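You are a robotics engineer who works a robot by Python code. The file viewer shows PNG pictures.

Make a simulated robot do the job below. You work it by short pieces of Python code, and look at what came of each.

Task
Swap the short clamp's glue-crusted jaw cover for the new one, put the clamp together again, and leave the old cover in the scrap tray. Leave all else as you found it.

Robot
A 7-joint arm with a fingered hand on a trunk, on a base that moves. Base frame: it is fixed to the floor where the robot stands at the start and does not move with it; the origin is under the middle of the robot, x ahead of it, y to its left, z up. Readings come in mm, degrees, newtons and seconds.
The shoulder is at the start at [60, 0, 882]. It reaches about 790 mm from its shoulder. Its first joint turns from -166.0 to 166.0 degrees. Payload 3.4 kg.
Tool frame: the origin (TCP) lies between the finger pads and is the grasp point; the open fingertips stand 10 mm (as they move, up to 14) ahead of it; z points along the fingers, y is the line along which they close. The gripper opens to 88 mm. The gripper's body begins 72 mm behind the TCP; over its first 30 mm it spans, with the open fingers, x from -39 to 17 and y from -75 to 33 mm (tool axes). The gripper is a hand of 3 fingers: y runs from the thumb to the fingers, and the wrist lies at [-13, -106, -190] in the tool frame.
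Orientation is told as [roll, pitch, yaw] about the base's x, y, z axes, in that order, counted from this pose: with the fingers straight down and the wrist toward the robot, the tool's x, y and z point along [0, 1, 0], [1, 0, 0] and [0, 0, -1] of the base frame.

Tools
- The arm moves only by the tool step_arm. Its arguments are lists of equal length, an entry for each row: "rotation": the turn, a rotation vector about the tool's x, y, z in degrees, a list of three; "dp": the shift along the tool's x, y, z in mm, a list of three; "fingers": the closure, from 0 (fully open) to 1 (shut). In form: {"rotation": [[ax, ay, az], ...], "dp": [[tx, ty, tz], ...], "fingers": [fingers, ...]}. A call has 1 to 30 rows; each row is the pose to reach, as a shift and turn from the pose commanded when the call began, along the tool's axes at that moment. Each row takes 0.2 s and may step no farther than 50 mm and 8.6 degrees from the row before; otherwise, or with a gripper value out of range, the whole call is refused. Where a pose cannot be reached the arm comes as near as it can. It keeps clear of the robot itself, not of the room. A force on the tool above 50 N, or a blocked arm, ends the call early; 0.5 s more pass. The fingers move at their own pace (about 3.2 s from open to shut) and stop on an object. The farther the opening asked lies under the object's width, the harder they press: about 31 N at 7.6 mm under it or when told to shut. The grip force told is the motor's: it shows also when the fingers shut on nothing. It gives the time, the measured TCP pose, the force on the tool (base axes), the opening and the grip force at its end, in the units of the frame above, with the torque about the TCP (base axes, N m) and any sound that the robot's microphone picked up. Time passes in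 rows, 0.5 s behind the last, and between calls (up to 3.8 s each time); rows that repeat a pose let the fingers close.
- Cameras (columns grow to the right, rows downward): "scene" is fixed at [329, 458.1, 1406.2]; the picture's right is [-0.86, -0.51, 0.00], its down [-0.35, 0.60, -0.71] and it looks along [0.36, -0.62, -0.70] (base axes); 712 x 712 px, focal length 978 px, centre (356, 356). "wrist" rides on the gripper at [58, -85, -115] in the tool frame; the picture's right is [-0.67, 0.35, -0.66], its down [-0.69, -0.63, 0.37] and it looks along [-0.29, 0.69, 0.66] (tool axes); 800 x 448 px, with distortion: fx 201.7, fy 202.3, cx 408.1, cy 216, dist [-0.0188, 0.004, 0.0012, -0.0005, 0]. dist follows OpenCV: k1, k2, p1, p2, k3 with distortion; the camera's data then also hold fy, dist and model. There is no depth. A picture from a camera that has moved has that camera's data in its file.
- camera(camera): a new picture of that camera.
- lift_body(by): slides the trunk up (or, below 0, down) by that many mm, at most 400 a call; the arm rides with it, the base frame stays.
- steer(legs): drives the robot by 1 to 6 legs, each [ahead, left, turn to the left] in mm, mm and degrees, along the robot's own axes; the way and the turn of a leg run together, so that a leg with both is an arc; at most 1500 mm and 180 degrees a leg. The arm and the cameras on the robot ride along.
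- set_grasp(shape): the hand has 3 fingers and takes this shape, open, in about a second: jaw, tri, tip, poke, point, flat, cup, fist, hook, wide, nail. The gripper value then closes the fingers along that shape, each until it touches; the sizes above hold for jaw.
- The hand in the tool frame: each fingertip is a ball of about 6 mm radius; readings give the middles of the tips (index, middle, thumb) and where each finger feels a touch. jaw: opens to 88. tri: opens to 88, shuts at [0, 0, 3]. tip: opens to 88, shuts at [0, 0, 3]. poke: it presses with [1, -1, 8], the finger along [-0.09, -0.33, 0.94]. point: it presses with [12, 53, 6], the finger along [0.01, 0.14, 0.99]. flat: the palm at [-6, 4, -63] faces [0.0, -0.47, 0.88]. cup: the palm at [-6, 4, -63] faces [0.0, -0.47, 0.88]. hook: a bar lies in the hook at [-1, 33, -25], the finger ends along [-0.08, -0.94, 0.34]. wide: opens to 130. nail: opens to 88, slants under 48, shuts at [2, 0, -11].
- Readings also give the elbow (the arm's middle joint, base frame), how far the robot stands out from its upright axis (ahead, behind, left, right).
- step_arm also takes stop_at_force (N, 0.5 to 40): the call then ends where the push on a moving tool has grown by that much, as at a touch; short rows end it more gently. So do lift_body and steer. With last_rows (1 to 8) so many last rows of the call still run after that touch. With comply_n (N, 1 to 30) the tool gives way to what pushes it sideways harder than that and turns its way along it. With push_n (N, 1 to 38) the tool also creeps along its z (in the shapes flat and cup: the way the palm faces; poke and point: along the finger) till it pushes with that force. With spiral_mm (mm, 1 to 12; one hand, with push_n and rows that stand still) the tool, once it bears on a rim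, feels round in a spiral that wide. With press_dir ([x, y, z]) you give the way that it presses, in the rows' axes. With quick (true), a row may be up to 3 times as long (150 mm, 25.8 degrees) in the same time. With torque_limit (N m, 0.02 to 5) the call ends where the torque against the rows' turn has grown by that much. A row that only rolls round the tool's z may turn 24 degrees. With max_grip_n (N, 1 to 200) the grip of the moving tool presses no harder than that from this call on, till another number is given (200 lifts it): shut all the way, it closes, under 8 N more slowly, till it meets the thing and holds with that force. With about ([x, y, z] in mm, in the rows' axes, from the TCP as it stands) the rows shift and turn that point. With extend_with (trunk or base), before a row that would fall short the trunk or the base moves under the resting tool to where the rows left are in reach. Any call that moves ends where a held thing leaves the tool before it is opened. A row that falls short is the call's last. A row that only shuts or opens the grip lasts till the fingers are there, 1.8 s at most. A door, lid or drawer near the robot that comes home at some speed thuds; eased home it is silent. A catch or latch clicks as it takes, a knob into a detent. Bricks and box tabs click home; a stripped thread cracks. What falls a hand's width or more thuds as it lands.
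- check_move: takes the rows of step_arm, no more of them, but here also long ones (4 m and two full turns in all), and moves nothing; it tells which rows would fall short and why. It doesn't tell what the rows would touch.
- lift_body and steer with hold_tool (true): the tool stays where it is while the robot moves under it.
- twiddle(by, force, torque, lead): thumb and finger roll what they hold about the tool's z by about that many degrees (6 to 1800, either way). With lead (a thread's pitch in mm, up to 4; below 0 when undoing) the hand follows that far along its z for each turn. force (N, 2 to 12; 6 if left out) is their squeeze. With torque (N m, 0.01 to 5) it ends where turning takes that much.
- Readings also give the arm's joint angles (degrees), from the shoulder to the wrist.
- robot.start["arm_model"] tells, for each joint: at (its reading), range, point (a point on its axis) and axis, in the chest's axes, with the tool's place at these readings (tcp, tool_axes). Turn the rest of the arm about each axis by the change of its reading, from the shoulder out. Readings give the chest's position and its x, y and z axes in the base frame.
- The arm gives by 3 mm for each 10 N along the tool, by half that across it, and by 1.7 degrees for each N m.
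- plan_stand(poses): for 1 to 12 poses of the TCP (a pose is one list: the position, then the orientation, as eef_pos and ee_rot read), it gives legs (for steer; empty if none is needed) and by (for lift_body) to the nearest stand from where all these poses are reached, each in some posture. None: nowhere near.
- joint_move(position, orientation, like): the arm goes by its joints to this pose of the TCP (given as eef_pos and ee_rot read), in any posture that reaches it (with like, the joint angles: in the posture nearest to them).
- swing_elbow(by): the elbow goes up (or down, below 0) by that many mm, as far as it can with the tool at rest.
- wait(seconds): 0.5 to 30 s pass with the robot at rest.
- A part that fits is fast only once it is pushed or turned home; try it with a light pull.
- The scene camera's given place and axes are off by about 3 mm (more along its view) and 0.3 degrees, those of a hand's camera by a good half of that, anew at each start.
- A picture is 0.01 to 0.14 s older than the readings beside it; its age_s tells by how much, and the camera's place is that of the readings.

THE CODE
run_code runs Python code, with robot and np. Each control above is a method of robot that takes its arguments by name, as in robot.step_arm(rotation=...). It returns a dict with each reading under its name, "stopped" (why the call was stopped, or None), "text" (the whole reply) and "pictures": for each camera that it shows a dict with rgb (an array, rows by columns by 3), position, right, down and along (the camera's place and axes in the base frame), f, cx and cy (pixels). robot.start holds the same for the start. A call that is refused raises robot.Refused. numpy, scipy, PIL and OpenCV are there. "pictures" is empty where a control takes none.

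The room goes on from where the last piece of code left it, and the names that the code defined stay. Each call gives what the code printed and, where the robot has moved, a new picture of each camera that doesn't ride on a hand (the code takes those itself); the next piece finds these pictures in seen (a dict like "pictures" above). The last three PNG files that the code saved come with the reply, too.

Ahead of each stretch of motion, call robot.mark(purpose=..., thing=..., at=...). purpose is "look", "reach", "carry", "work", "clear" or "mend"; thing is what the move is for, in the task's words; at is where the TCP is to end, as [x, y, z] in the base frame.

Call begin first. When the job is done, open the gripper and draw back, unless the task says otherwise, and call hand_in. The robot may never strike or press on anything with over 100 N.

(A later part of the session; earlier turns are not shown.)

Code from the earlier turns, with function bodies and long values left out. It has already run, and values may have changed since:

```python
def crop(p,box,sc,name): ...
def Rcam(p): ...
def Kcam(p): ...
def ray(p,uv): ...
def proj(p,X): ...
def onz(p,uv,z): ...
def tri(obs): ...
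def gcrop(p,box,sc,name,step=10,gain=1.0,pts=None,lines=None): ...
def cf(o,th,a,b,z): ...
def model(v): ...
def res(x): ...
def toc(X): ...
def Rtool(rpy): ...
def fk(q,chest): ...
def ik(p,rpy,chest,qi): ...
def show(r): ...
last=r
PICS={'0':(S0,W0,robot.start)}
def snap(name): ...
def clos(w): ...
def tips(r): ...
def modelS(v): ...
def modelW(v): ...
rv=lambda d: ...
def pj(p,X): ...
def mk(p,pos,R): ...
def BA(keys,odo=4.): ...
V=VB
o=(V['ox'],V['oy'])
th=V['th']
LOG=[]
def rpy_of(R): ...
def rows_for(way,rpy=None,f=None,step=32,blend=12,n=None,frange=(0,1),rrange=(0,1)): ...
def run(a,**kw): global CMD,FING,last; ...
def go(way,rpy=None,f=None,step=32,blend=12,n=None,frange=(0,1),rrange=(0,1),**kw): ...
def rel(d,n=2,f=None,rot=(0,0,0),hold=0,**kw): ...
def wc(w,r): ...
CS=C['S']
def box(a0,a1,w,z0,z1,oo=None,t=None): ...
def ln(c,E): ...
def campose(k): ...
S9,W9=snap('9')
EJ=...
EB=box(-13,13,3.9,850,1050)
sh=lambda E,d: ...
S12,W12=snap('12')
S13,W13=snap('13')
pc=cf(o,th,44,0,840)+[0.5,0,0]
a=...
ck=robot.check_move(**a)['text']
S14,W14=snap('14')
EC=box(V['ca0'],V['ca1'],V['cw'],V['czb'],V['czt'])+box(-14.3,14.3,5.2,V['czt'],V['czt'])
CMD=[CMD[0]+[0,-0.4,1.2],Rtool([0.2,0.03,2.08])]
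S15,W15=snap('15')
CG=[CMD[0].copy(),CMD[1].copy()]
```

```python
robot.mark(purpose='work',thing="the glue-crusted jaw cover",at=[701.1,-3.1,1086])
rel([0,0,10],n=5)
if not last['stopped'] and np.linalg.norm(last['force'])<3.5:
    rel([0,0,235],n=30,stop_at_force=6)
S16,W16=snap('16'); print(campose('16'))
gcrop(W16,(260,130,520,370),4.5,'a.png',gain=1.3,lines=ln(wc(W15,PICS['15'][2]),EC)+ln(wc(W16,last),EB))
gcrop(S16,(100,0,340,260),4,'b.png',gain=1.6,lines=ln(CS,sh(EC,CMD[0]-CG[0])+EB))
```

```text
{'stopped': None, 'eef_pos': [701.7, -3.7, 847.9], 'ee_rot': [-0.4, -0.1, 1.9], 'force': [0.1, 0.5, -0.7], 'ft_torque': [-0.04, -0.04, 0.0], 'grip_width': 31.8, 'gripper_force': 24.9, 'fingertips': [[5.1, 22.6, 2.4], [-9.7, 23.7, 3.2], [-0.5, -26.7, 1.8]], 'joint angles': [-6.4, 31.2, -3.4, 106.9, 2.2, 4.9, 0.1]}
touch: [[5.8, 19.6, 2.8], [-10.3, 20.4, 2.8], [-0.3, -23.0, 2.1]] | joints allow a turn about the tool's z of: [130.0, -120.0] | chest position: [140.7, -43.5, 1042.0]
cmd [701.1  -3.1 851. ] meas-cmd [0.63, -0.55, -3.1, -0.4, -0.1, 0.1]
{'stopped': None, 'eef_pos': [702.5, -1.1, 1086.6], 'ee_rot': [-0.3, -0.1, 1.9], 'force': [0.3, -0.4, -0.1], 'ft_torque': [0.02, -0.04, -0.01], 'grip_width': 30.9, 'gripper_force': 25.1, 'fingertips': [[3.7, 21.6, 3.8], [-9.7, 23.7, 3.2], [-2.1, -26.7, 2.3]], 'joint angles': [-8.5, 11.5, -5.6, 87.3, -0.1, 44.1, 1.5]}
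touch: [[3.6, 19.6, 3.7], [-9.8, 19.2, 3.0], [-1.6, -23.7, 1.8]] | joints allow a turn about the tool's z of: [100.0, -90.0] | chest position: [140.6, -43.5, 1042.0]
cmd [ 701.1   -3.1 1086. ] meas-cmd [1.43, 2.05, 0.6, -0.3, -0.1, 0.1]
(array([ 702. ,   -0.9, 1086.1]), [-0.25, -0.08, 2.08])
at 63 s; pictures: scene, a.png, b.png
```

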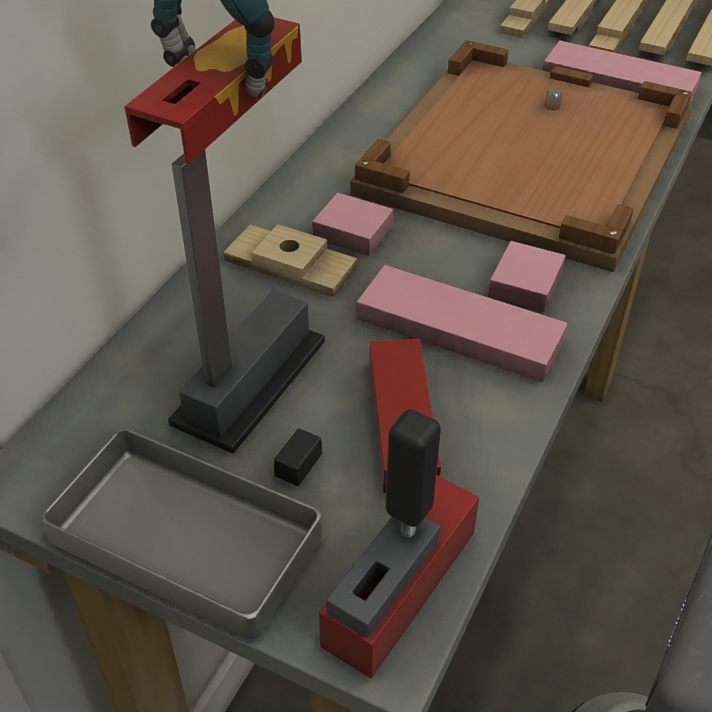

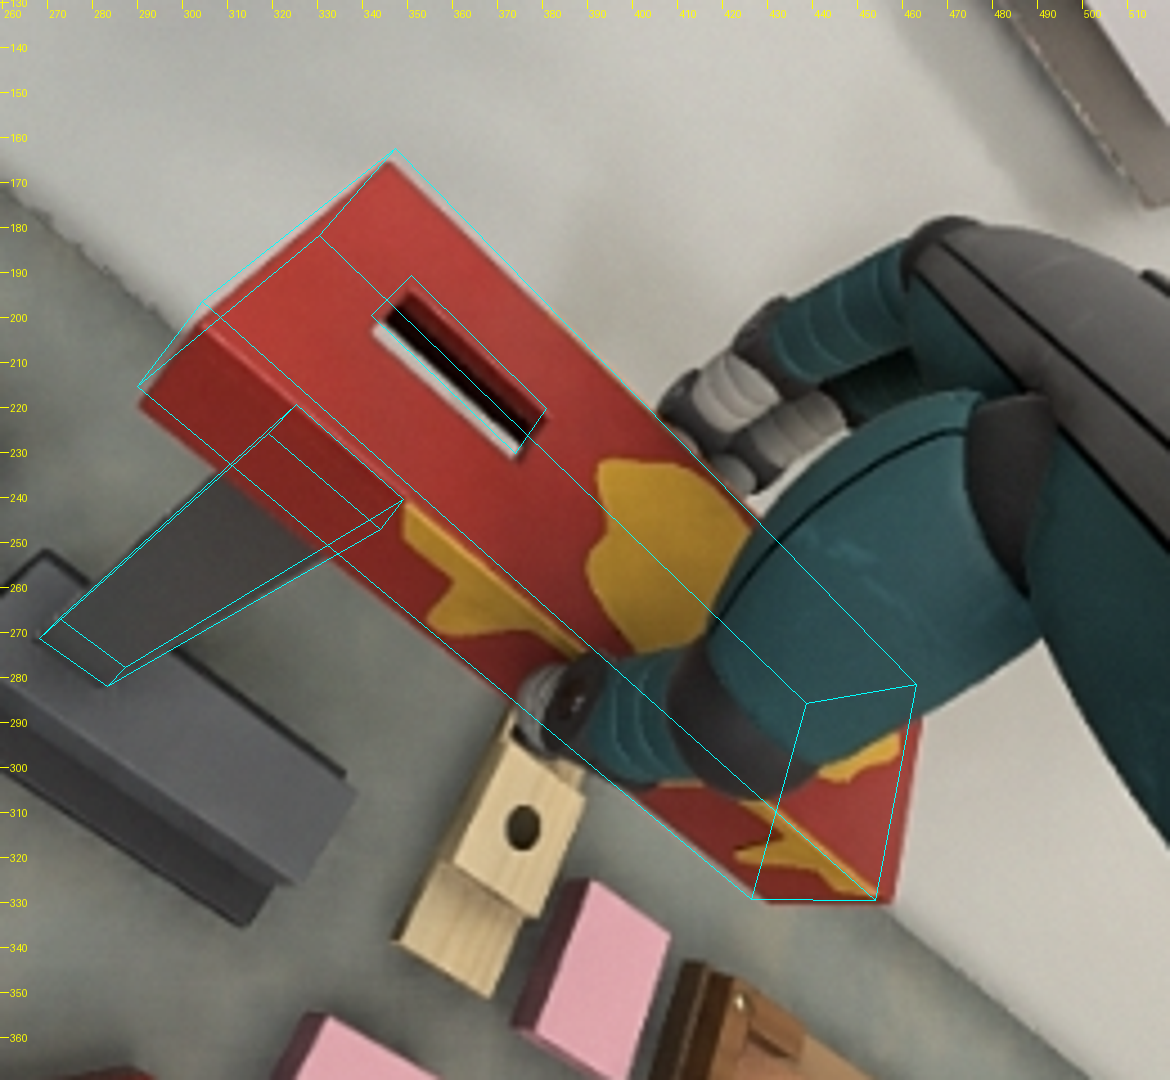

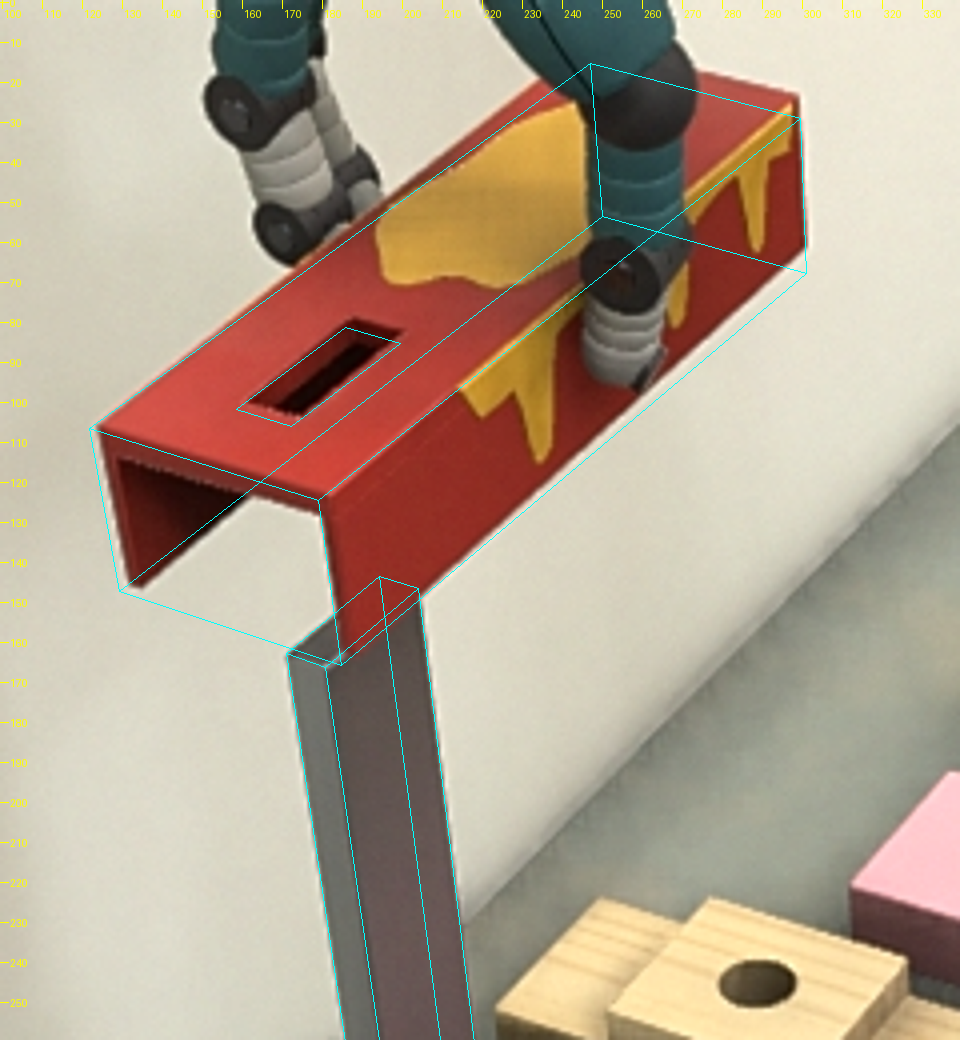

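```python
CMD=[np.array([702.1,-1.1,1086.0]),Rtool([-0.27,-0.1,1.95])]
ET=box(-90,90,50,802,829,(647.6,156.7),np.radians(3.4))
gcrop(W13,(280,110,420,260),6,'a.png',gain=1.3,lines=ln(wc(W13,PICS['13'][2]),ET))
gcrop(S16,(30,410,340,660),3.5,'b.png',gain=1.3,lines=ln(CS,ET))
a=rows_for([[650,145,1092],[644.6,156,1000],[644.6,156,858]],[0,0,-86.6],step=40,blend=22,rrange=(0.0,0.8))
print(len(a['dp']),robot.check_move(**a)['text'])
```

```text
23 every row is in reach
fingertips at the last pose, as now bent (base frame): [[648.0, 134.0, 853.0], [635.0, 132.0, 854.0], [640.0, 183.0, 855.0]]
at 63 s; pictures: scene, a.png, b.png
```

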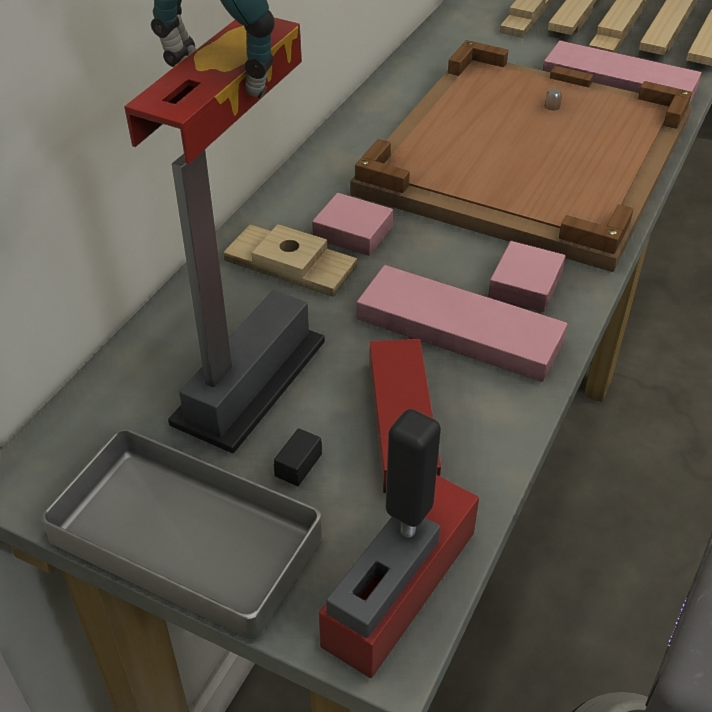

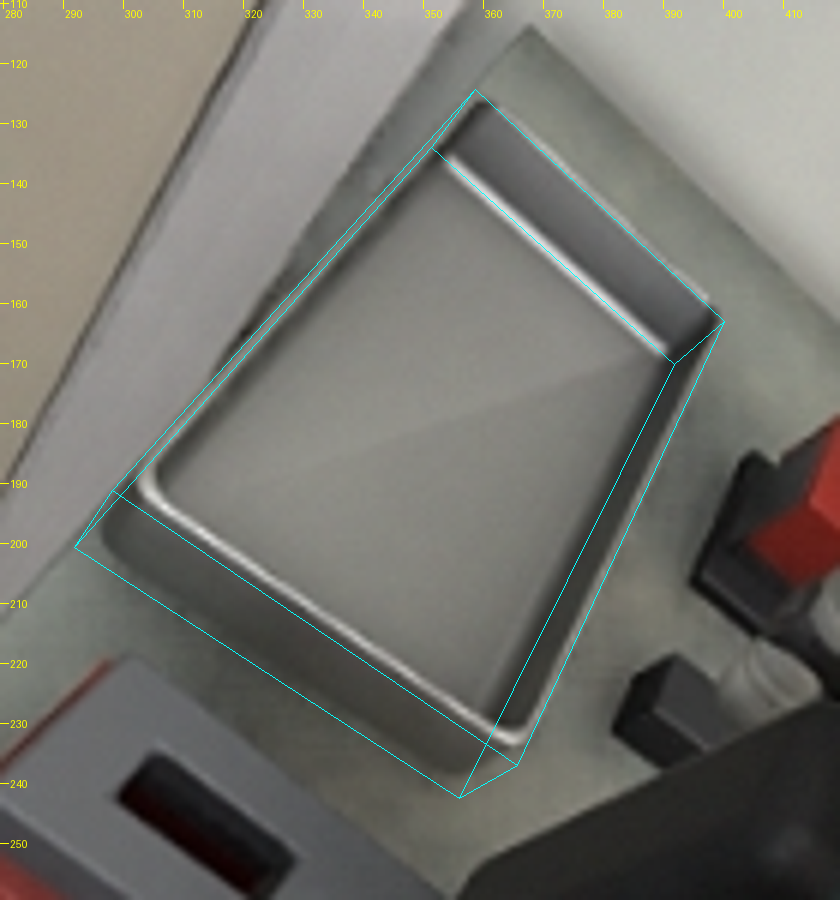

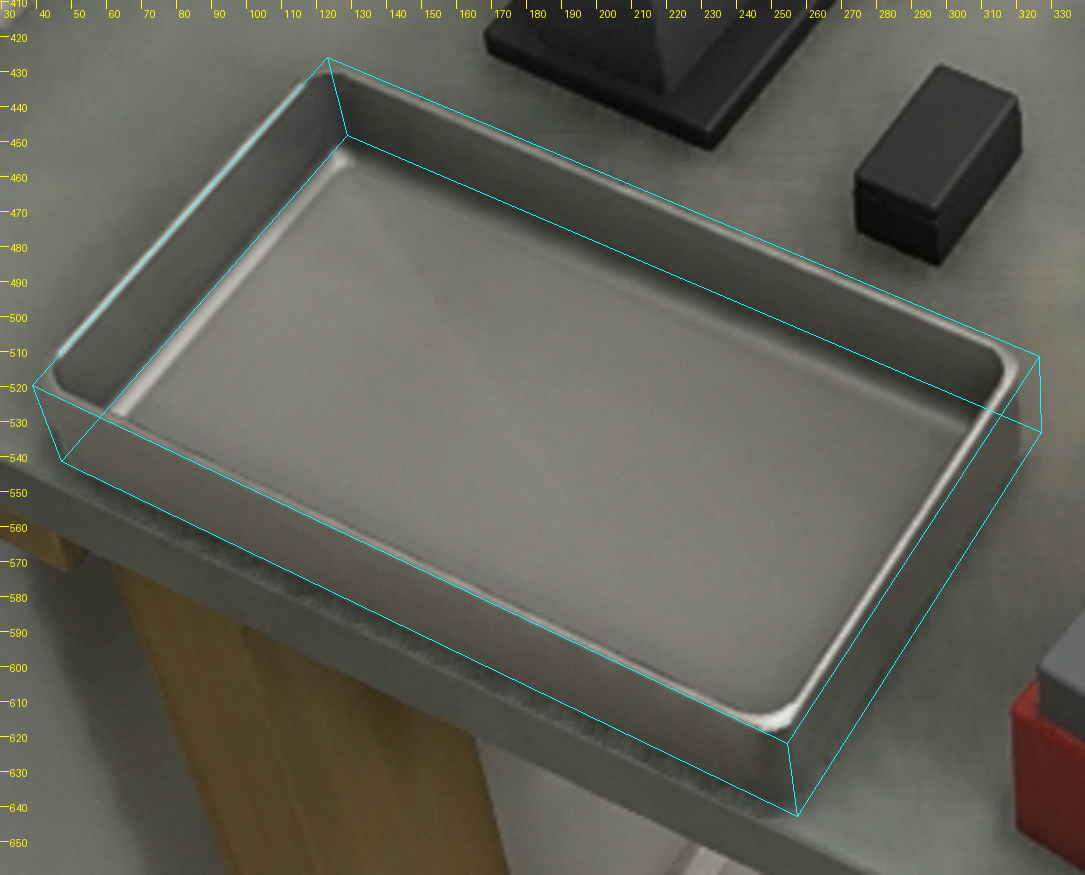

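```python
robot.mark(purpose='carry',thing="the glue-crusted jaw cover",at=[647,156,823])
go([[650,145,1092],[647,156,1000],[647,156,856]],[0,0,-86.6],step=40,blend=22,rrange=(0.0,0.8))
e=LOG[-1][1]
if not last['stopped'] and np.abs(e[:3]).max()<4 and np.abs(e[3:]).max()<2:
    rel([0,0,-38],n=10,stop_at_force=3)
S17,W17=snap('17'); print(campose('17'))
gcrop(W17,(220,100,560,400),3.5,'a.png',gain=1.3)
```

```text
{'stopped': None, 'eef_pos': [647.4, 155.8, 856.0], 'ee_rot': [0.1, 0.1, -87.0], 'force': [0.7, -0.1, 0.0], 'ft_torque': [0.0, -0.01, 0.01], 'grip_width': 30.9, 'gripper_force': 25.0, 'fingertips': [[4.1, 23.0, 3.2], [-10.3, 21.9, 2.9], [0.6, -27.3, 2.1]], 'joint angles': [-40.8, 56.0, -10.2, 62.1, -22.7, 83.0, 127.7]}
touch: [[5.1, 19.2, 3.0], [-8.8, 18.6, 2.7], [1.6, -24.2, 2.3]] | joints allow a turn about the tool's z of: [30.0, -240.0] | chest position: [139.5, -44.5, 1040.2]
cmd [647. 156. 856.] meas-cmd [0.4, -0.2, 0.0, 0.1, 0.1, -0.4]
{'stopped': "stopped in row 10: the force on the tool changed by as much as was asked; the commanded pose now lies on the row's line, as far along as the tool got", 'eef_pos': [646.0, 157.3, 822.5], 'ee_rot': [0.0, 0.0, -86.9], 'force': [0.8, -0.4, -0.5], 'ft_torque': [-0.02, -0.02, -0.01], 'grip_width': 30.9, 'gripper_force': 25.0, 'fingertips': [[4.1, 23.0, 3.2], [-10.1, 23.3, 2.8], [-0.7, -26.0, 1.9]], 'joint angles': [-40.8, 60.2, -10.2, 61.1, -22.3, 80.3, 129.2]}
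touch: [[4.8, 19.5, 3.4], [-9.6, 19.3, 2.8], [-1.0, -23.7, 1.8]] | joints allow a turn about the tool's z of: [30.0, -240.0] | chest position: [139.4, -44.5, 1040.1] | stopped in row 10: the force on the tool changed by as much as was asked; the commanded pose now lies on the row's line, as far along as the tool got
cmd [647. 156. 818.] meas-cmd [-1.0, 1.3, 4.5, 0.0, 0.0, -0.3]
z resynced
(array([645.6, 155.6, 821.5]), [0.04, 0.07, -86.85])
at 71 s; pictures: scene, a.png
```

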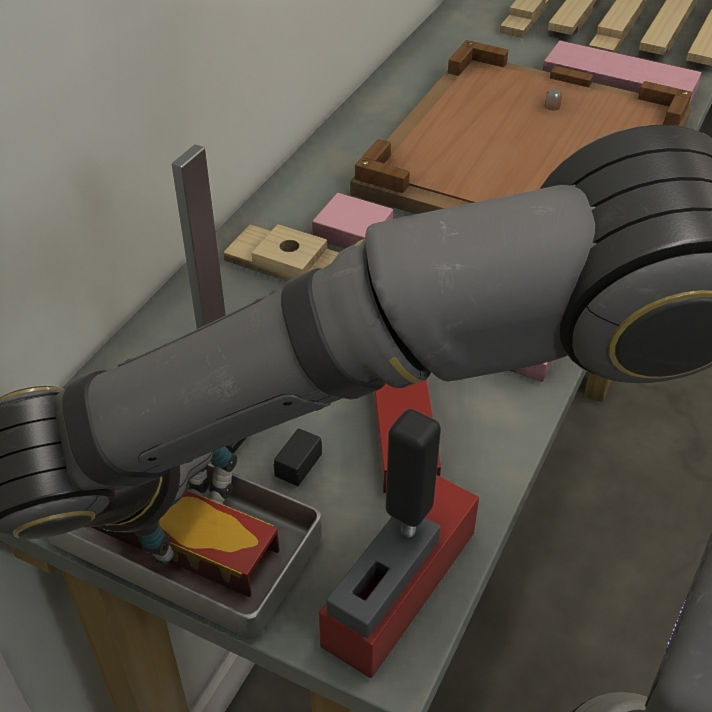

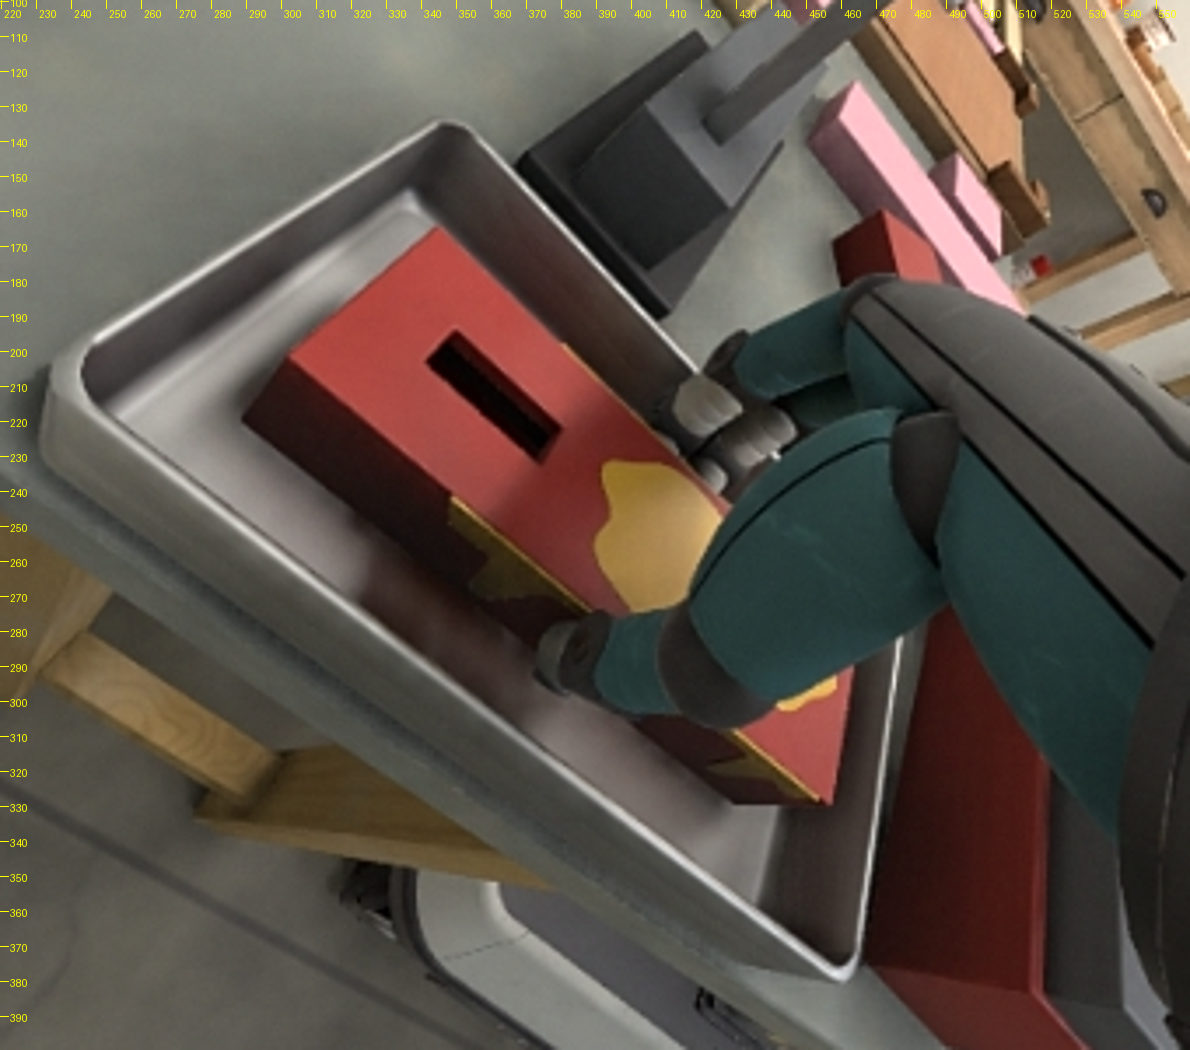

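```python
CMD=[np.array([646.2,156.2,822.0]),Rtool([0.04,0.05,-86.9])]
robot.mark(purpose='clear',thing="the glue-crusted jaw cover",at=[646.2,156.2,822])
rel([0,0,0],n=1,f=clos(53))
P=[onz(CS,uv,829.3) for uv in [(369.5,341),(420,338.5),(440.5,466.5),(384,469.5)]]
Q=[onz(CS,uv,829.3) for uv in [(399.7,424),(413,423.5),(417,451.5),(403.3,452.2)]]
c=np.mean(P,0); ax=(P[0]+P[1]-P[2]-P[3]); ax/=np.linalg.norm(ax); bx=np.array([-ax[1],ax[0],0]); thn=np.arctan2(ax[1],ax[0])
on=(c-40*ax)[:2]; print(c,np.degrees(thn),on,np.mean(Q,0))
pn=cf(on,thn,44,1.5,820.5); yn=np.degrees(thn)+90; print(pn,yn)
SPH=[((0,40,0),18),((0,-40,0),14),((0,35,-40),26),((0,-35,-40),22),((-8,0,-80),42),((-11,-45,-108),48),((-13,-75,-150),48),((-13,-106,-190),62),((62,-92,-122),38)]
def segd(p,a_,b_):
    a_=np.array(a_,float);b_=np.array(b_,float);t=np.clip((p-a_)@(b_-a_)/((b_-a_)@(b_-a_)),0,1);return np.linalg.norm(p-a_-t*(b_-a_))
def clear(a,obs):
    out=[]
    for d,r_ in zip(a['dp'],a['rotation']):
        p=CMD[0]+CMD[1]@d;R=CMD[1]@rv(r_)
        out.append([min(segd(p+R@c_,u,v)-r-rr for c_,r in SPH) for u,v,rr in obs])
    return np.round(np.array(out)).T
OBS=[((699,41,850),(699,41,1050),14),((493,109,850),(493,109,965),17)]
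a=rows_for([[646.2,156.2,880],[610,120,960],[580,10,950],[pn[0],pn[1],900],[pn[0],pn[1],850]],[0,0,yn],f=clos(66),step=40,blend=18,rrange=(0.08,0.9),frange=(0.15,0.6))
print(len(a['dp']),clear(a,OBS),robot.check_move(**a)['text'])
```

```text
{'stopped': None, 'eef_pos': [646.0, 157.4, 822.5], 'ee_rot': [0.0, 0.0, -86.9], 'force': [0.3, 1.4, -0.1], 'ft_torque': [-0.06, -0.01, -0.01], 'grip_width': 54.4, 'gripper_force': 0.1, 'fingertips': [[5.0, 32.2, 3.9], [-8.9, 32.0, 3.2], [0.2, -34.2, 3.5]], 'joint angles': [-40.8, 60.2, -10.2, 61.1, -22.3, 80.3, 129.2]}
mean force: [-0.34, 0.35, 0.09] | touch: [-, [-9.2, 49.2, -6.3], -] | joints allow a turn about the tool's z of: [30.0, -240.0] | chest position: [139.4, -44.4, 1040.2]
cmd [646.2 156.2 822. ] meas-cmd [-0.2, 1.2, 0.5, -0.04, -0.05, -0.0]
[565.  -22.9 829.3] -55.91536476610687 [542.6  10.3] [542.6  10.1 829.3]
[568.5 -25.3 820.5] 34.08463523389313
30 [[55. 55. 55. 55. 55. 54. 52. 50. 48. 46. 44. 43. 41. 37. 33. 32. 34. 39.
  46. 53. 59. 64. 68. 70. 71. 72. 72. 72. 72. 72.]
 [93. 93. 93. 93. 93. 93. 91. 87. 79. 72. 66. 63. 61. 49. 40. 40. 48. 54.
  55. 59. 65. 73. 81. 89. 88. 86. 85. 85. 84. 84.]] every row is in reach
fingertips at the last pose, as now bent (base frame): [[592.0, -4.0, 846.0], [600.0, -15.0, 847.0], [541.0, -45.0, 847.0]]
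at 72 s; pictures: scene
```

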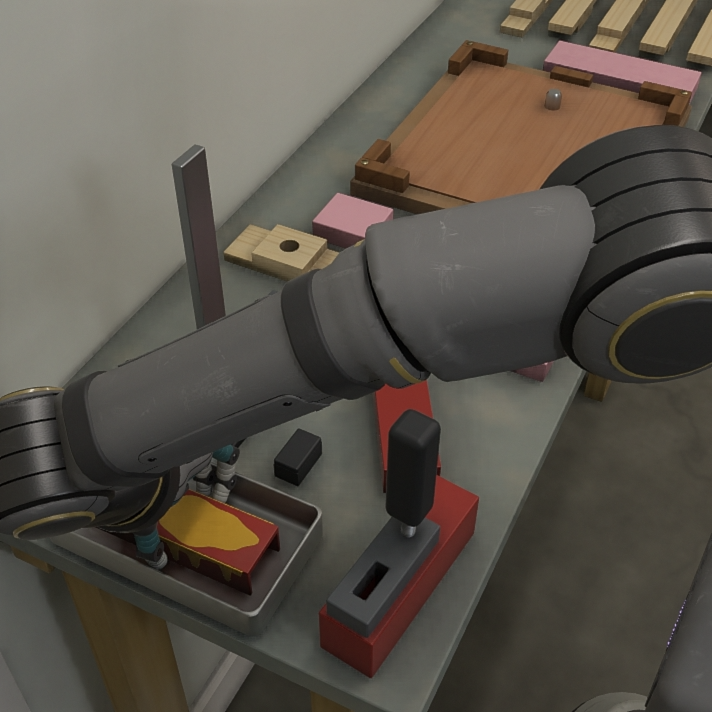

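```python
robot.mark(purpose='reach',thing="the new jaw cover",at=pn.tolist())
run(a)
S18,W18=snap('18'); print(campose('18'),last['elbow'])
EN=box(V['ca0'],V['ca1'],V['cw'],800.5,829.3,on,thn)+box(-14.3,14.3,5.2,829.3,829.3,on,thn)
gcrop(W18,(260,130,520,370),4.5,'a.png',gain=1.3,lines=ln(wc(W18,last),EN))
```

```text
{'stopped': None, 'eef_pos': [568.4, -26.2, 850.1], 'ee_rot': [0.1, -0.2, 33.8], 'force': [1.1, -0.4, 0.3], 'ft_torque': [0.01, 0.0, 0.04], 'grip_width': 67.1, 'gripper_force': 0.0, 'fingertips': [[4.8, 39.0, 4.0], [-9.1, 39.6, 3.2], [0.1, -39.6, 2.7]], 'joint angles': [-35.2, 21.3, -47.6, 133.3, 91.9, 38.4, -120.6]}
joints allow a turn about the tool's z of: [360.0, -190.0] | chest position: [140.4, -44.0, 1040.7]
cmd [568.5 -25.3 850. ] meas-cmd [-0.1, -0.86, 0.1, 0.1, -0.2, -0.28]
(array([569.2, -24.9, 849.7]), [0.19, -0.2, 33.9]) [308.5, 1.5, 1278.6]
at 79 s; pictures: scene, a.png
```

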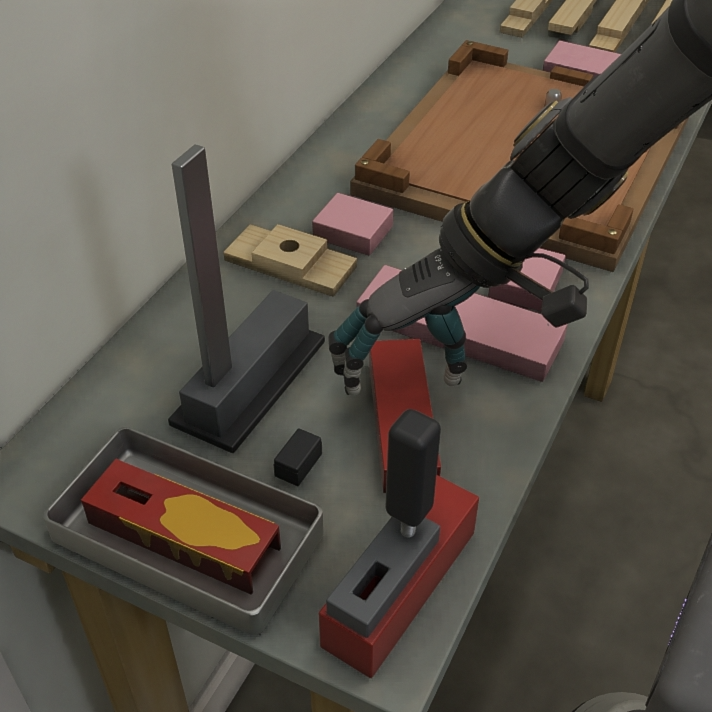

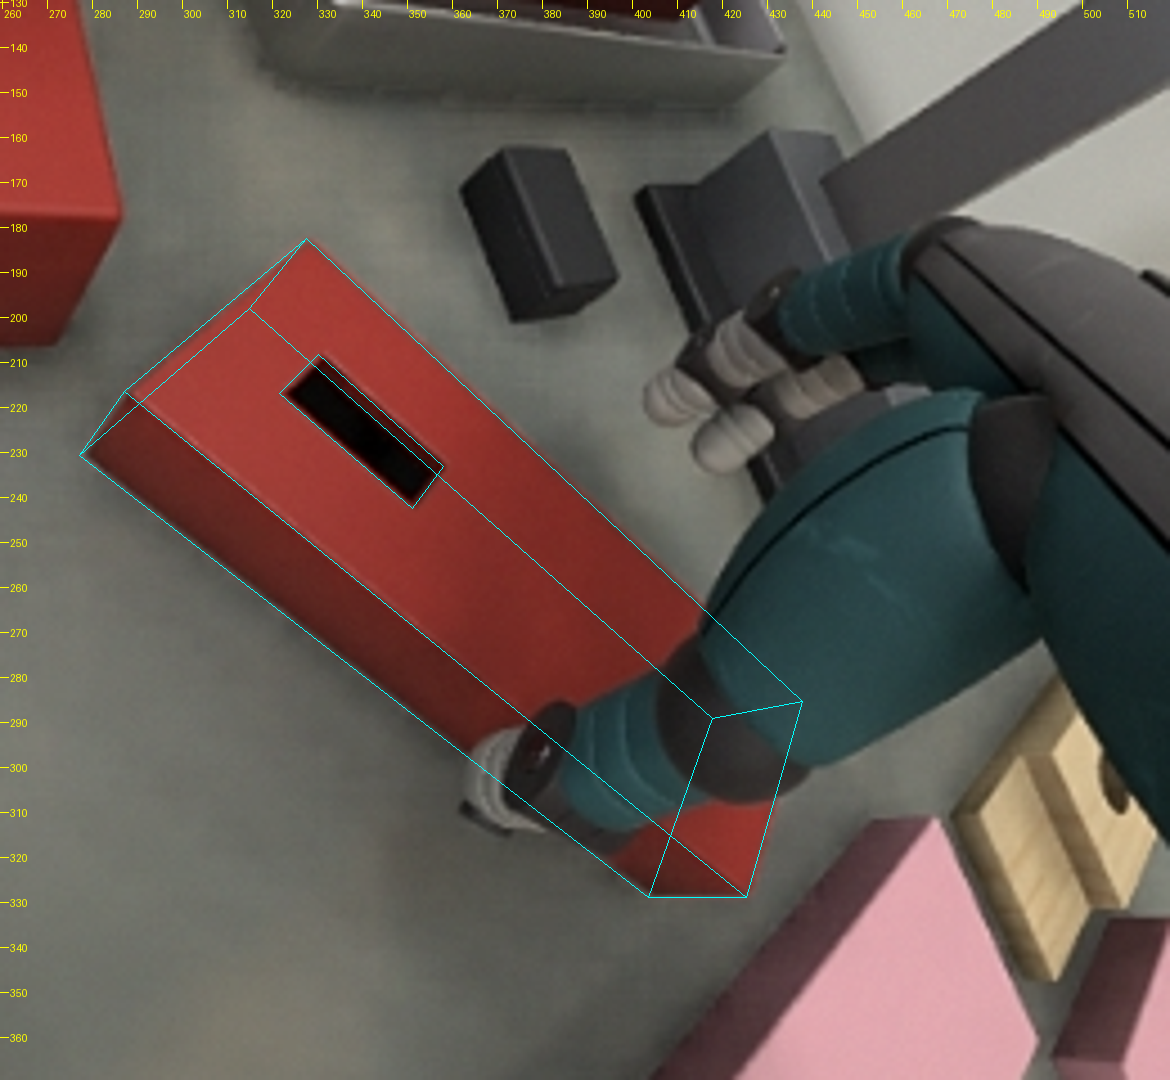

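```python
CMD[1]=Rtool([0.12,-0.15,33.87])
go([pn+[0.3,0.3,0]],[0,0,yn],step=16)
rel([0,0,0],n=1,f=1.0,hold=2,max_grip_n=25)
S19,W19=snap('19'); print(campose('19'))
gcrop(W19,(260,130,520,370),4.5,'a.png',gain=1.3,lines=ln(wc(W15,PICS['15'][2]),EC))
a=rows_for([[CMD[0][0],CMD[0][1],900],[610,-15,1100],[701.8,-3,1105],[701.8,-3,1080]],[0,0,1.8],step=40,blend=16,rrange=(0.12,0.7))
print(len(a['dp']),clear(a,OBS),robot.check_move(**a)['text'])
```

```text
{'stopped': None, 'eef_pos': [568.5, -25.7, 821.4], 'ee_rot': [0.1, -0.2, 34.4], 'force': [0.4, 0.1, 0.6], 'ft_torque': [-0.01, -0.01, 0.01], 'grip_width': 67.1, 'gripper_force': 0.1, 'fingertips': [[4.8, 39.0, 4.0], [-9.1, 39.6, 3.2], [0.1, -39.6, 2.7]], 'joint angles': [-32.0, 28.1, -43.9, 133.0, 101.2, 41.4, -128.9]}
joints allow a turn about the tool's z of: [360.0, -190.0] | chest position: [140.4, -44.0, 1040.7]
cmd [568.8 -25.  820.5] meas-cmd [-0.3, -0.66, 0.9, 0.1, -0.2, 0.32]
{'stopped': None, 'eef_pos': [568.4, -25.8, 821.2], 'ee_rot': [0.1, -0.2, 34.4], 'force': [-0.7, -0.2, 0.1], 'ft_torque': [-0.01, 0.0, -0.02], 'grip_width': 33.5, 'gripper_force': 25.0, 'fingertips': [[3.5, 22.9, 3.0], [-9.6, 23.1, 3.7], [0.0, -26.9, 1.5]], 'joint angles': [-31.9, 28.2, -43.9, 133.0, 101.2, 41.4, -128.9]}
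mean force: [0.13, -0.16, 0.15] | touch: [[4.5, 20.1, 1.9], [-9.4, 20.0, 2.9], [0.5, -22.4, 2.1]] | joints allow a turn about the tool's z of: [360.0, -190.0] | chest position: [140.4, -44.0, 1040.7]
cmd [568.8 -25.  820.5] meas-cmd [-0.4, -0.76, 0.7, 0.1, -0.2, 0.32]
(array([567.2, -26. , 819.4]), [0.19, -0.16, 34.41])
16 [[ 71.  71.  71.  71.  68.  62.  55.  49.  47.  50.  44.  39.  42.  41.
   37.  36.]
 [ 84.  84.  85.  86.  89.  99. 117. 128. 143. 162. 178. 193. 206. 208.
  204. 203.]] every row is in reach
fingertips at the last pose, as now bent (base frame): [[725.0, 2.0, 1076.0], [726.0, -11.0, 1076.0], [675.0, -3.0, 1077.0]]
at 82 s; pictures: scene, a.png
```

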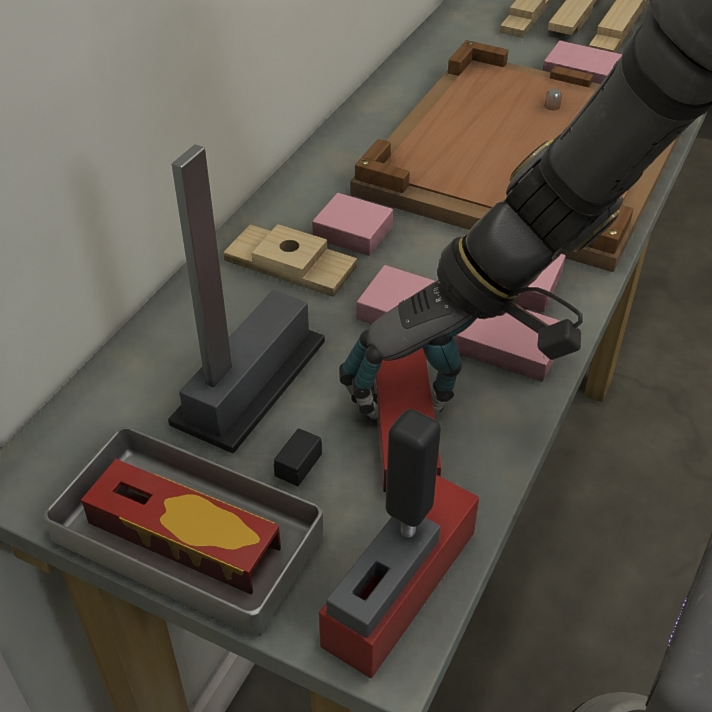

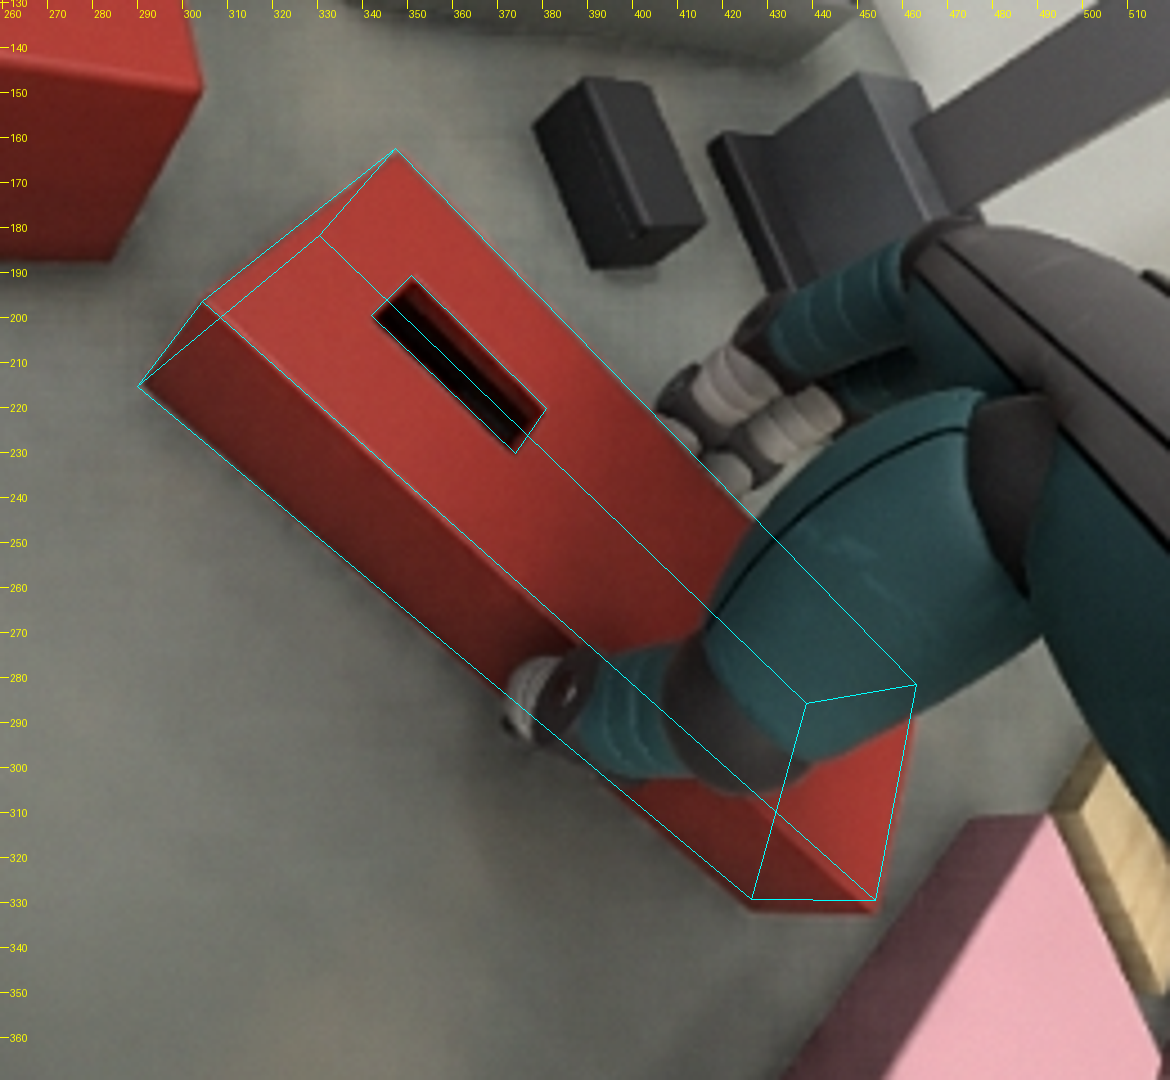

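```python
CMD=[CMD[0]+[-0.5,-0.7,0.2],Rtool([0.12,-0.18,34.3])]
robot.mark(purpose='carry',thing="the new jaw cover",at=[701.6,-2.6,840])
go([[CMD[0][0],CMD[0][1],900],[610,-15,1100],[701.6,-2.6,1105],[701.6,-2.6,1058]],[0,0,1.8],step=38,blend=14,rrange=(0.12,0.7))
S20,W20=snap('20'); print(campose('20'))
gcrop(W20,(260,130,520,370),4.5,'a.png',gain=1.3,lines=ln(wc(W15,PICS['15'][2]),EC)+ln(wc(W20,last),EB))
gcrop(S20,(110,40,320,240),5.5,'b.png',gain=1.6,lines=ln(CS,sh(EC,np.array([0,0,CMD[0][2]-840.2]))+EB))
```

```text
{'stopped': None, 'eef_pos': [703.5, -1.7, 1056.9], 'ee_rot': [-0.4, 0.1, 2.2], 'force': [-0.2, -0.2, 0.2], 'ft_torque': [-0.03, 0.01, 0.0], 'grip_width': 32.3, 'gripper_force': 24.6, 'fingertips': [[3.5, 22.9, 3.0], [-9.6, 23.1, 3.7], [-0.8, -27.2, 1.9]], 'joint angles': [-28.7, 13.9, -29.2, 91.4, 9.8, 39.6, -5.0]}
touch: [[4.0, 20.4, 3.0], [-8.6, 20.2, 2.7], [-0.7, -22.9, 1.2]] | joints allow a turn about the tool's z of: [100.0, -90.0] | chest position: [140.5, -43.9, 1040.7]
cmd [ 701.6   -2.6 1058. ] meas-cmd [1.9, 0.9, -1.1, -0.4, 0.1, 0.4]
(array([ 703.5,   -0.9, 1057.1]), [-0.26, 0.15, 2.23])
at 86 s; pictures: scene, a.png, b.png
```

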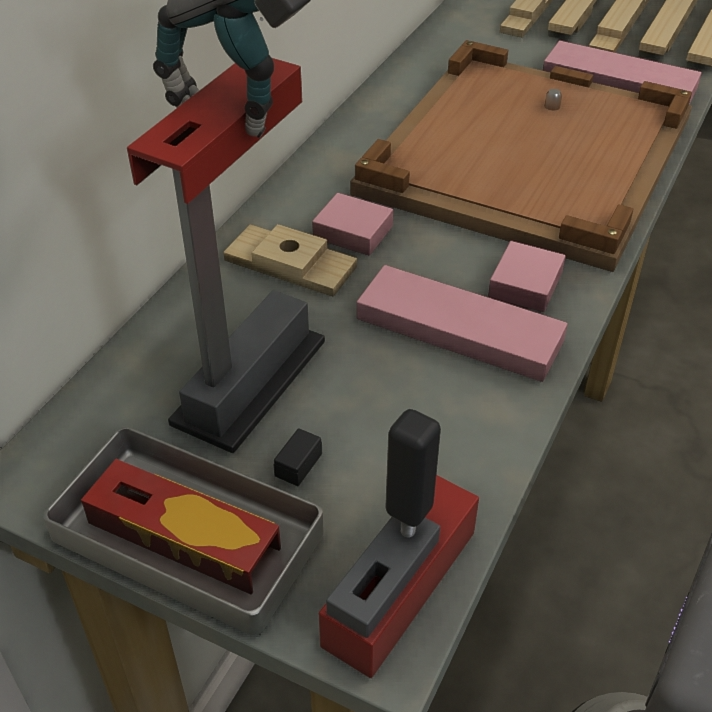

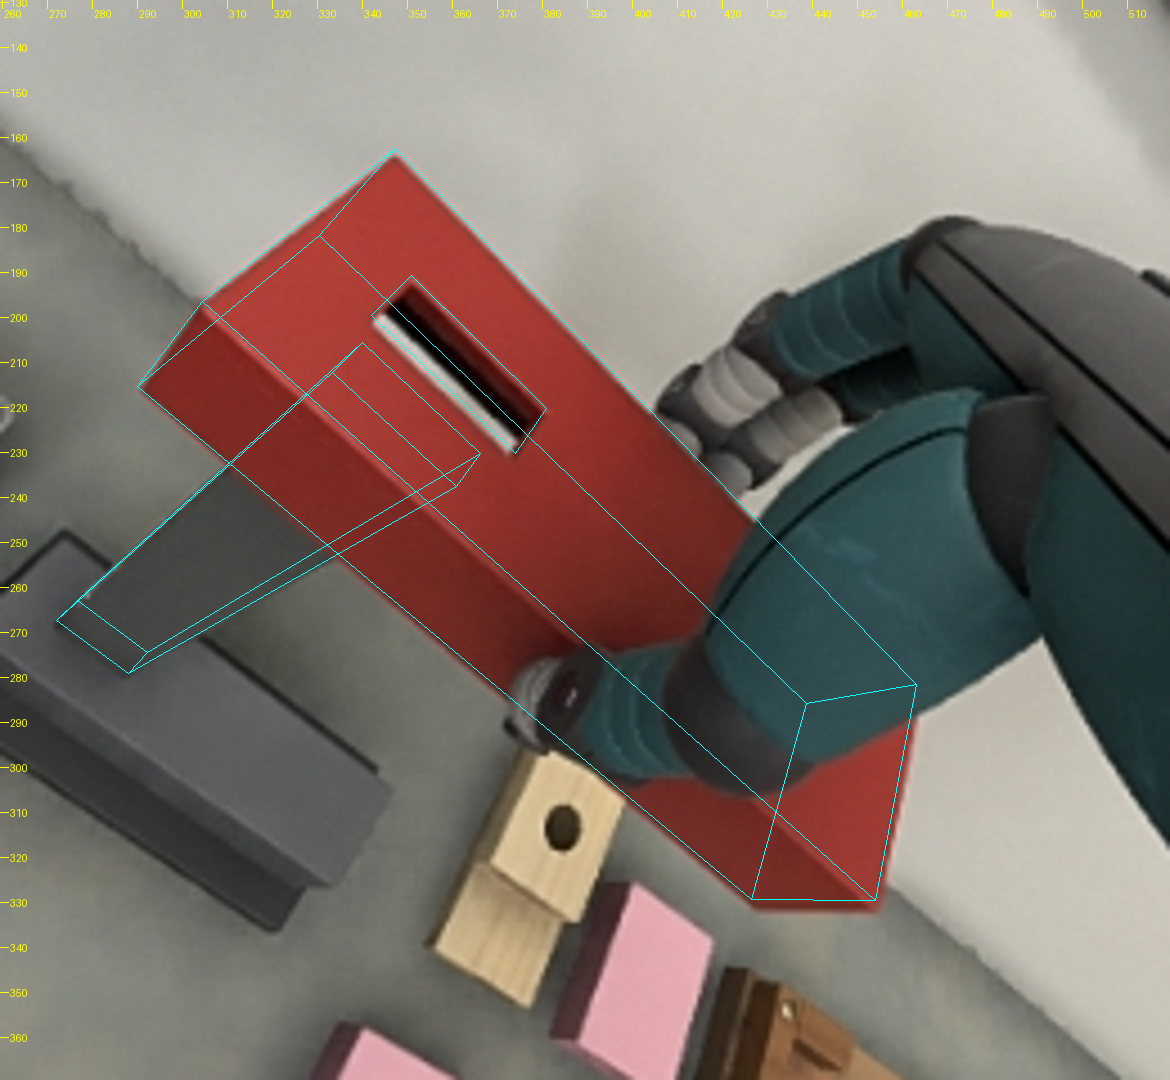

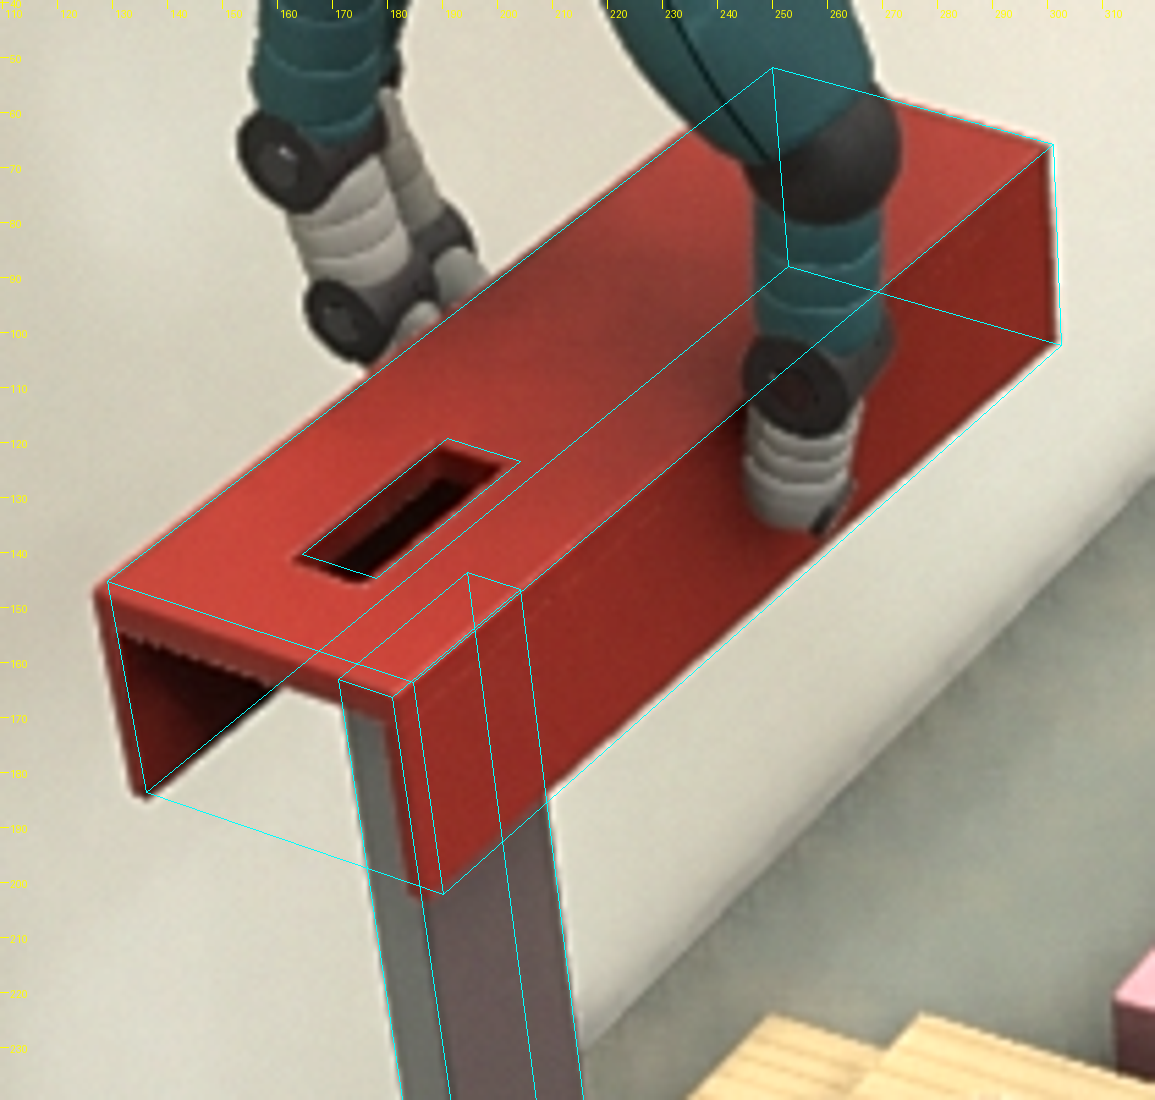

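```python
CMD=[np.array([703.4,-1.5,1057.0]),Rtool([-0.3,0.1,2.2])]
go([[701.8,-2.2,1049]],[-0.05,-0.05,2.2],n=2)
S21,W21=snap('21'); print(campose('21'))
gcrop(W21,(300,160,420,260),9,'a.png',gain=1.3,lines=ln(wc(W21,last),EB))
gcrop(S21,(120,110,240,230),9,'b.png',gain=1.6,lines=ln(CS,sh(EC,np.array([0,0,CMD[0][2]-840.2]))))
```

```text
{'stopped': None, 'eef_pos': [702.5, -2.5, 1048.6], 'ee_rot': [-0.4, 0.1, 2.2], 'force': [0.5, -0.4, -0.1], 'ft_torque': [0.02, -0.01, -0.02], 'grip_width': 32.3, 'gripper_force': 25.1, 'fingertips': [[3.5, 22.9, 3.0], [-9.6, 23.1, 3.7], [-0.8, -27.2, 1.9]], 'joint angles': [-28.5, 14.0, -29.0, 92.8, 10.1, 38.2, -5.4]}
touch: [[3.7, 20.8, 3.2], [-8.9, 19.7, 2.8], [-1.1, -23.2, 2.2]] | joints allow a turn about the tool's z of: [100.0, -100.0] | chest position: [140.5, -43.9, 1040.7]
cmd [ 701.8   -2.2 1049. ] meas-cmd [0.7, -0.3, -0.4, -0.35, 0.15, 0.0]
(array([ 702.5,   -2. , 1049.4]), [-0.29, 0.15, 2.09])
at 86 s; pictures: scene, a.png, b.png
```

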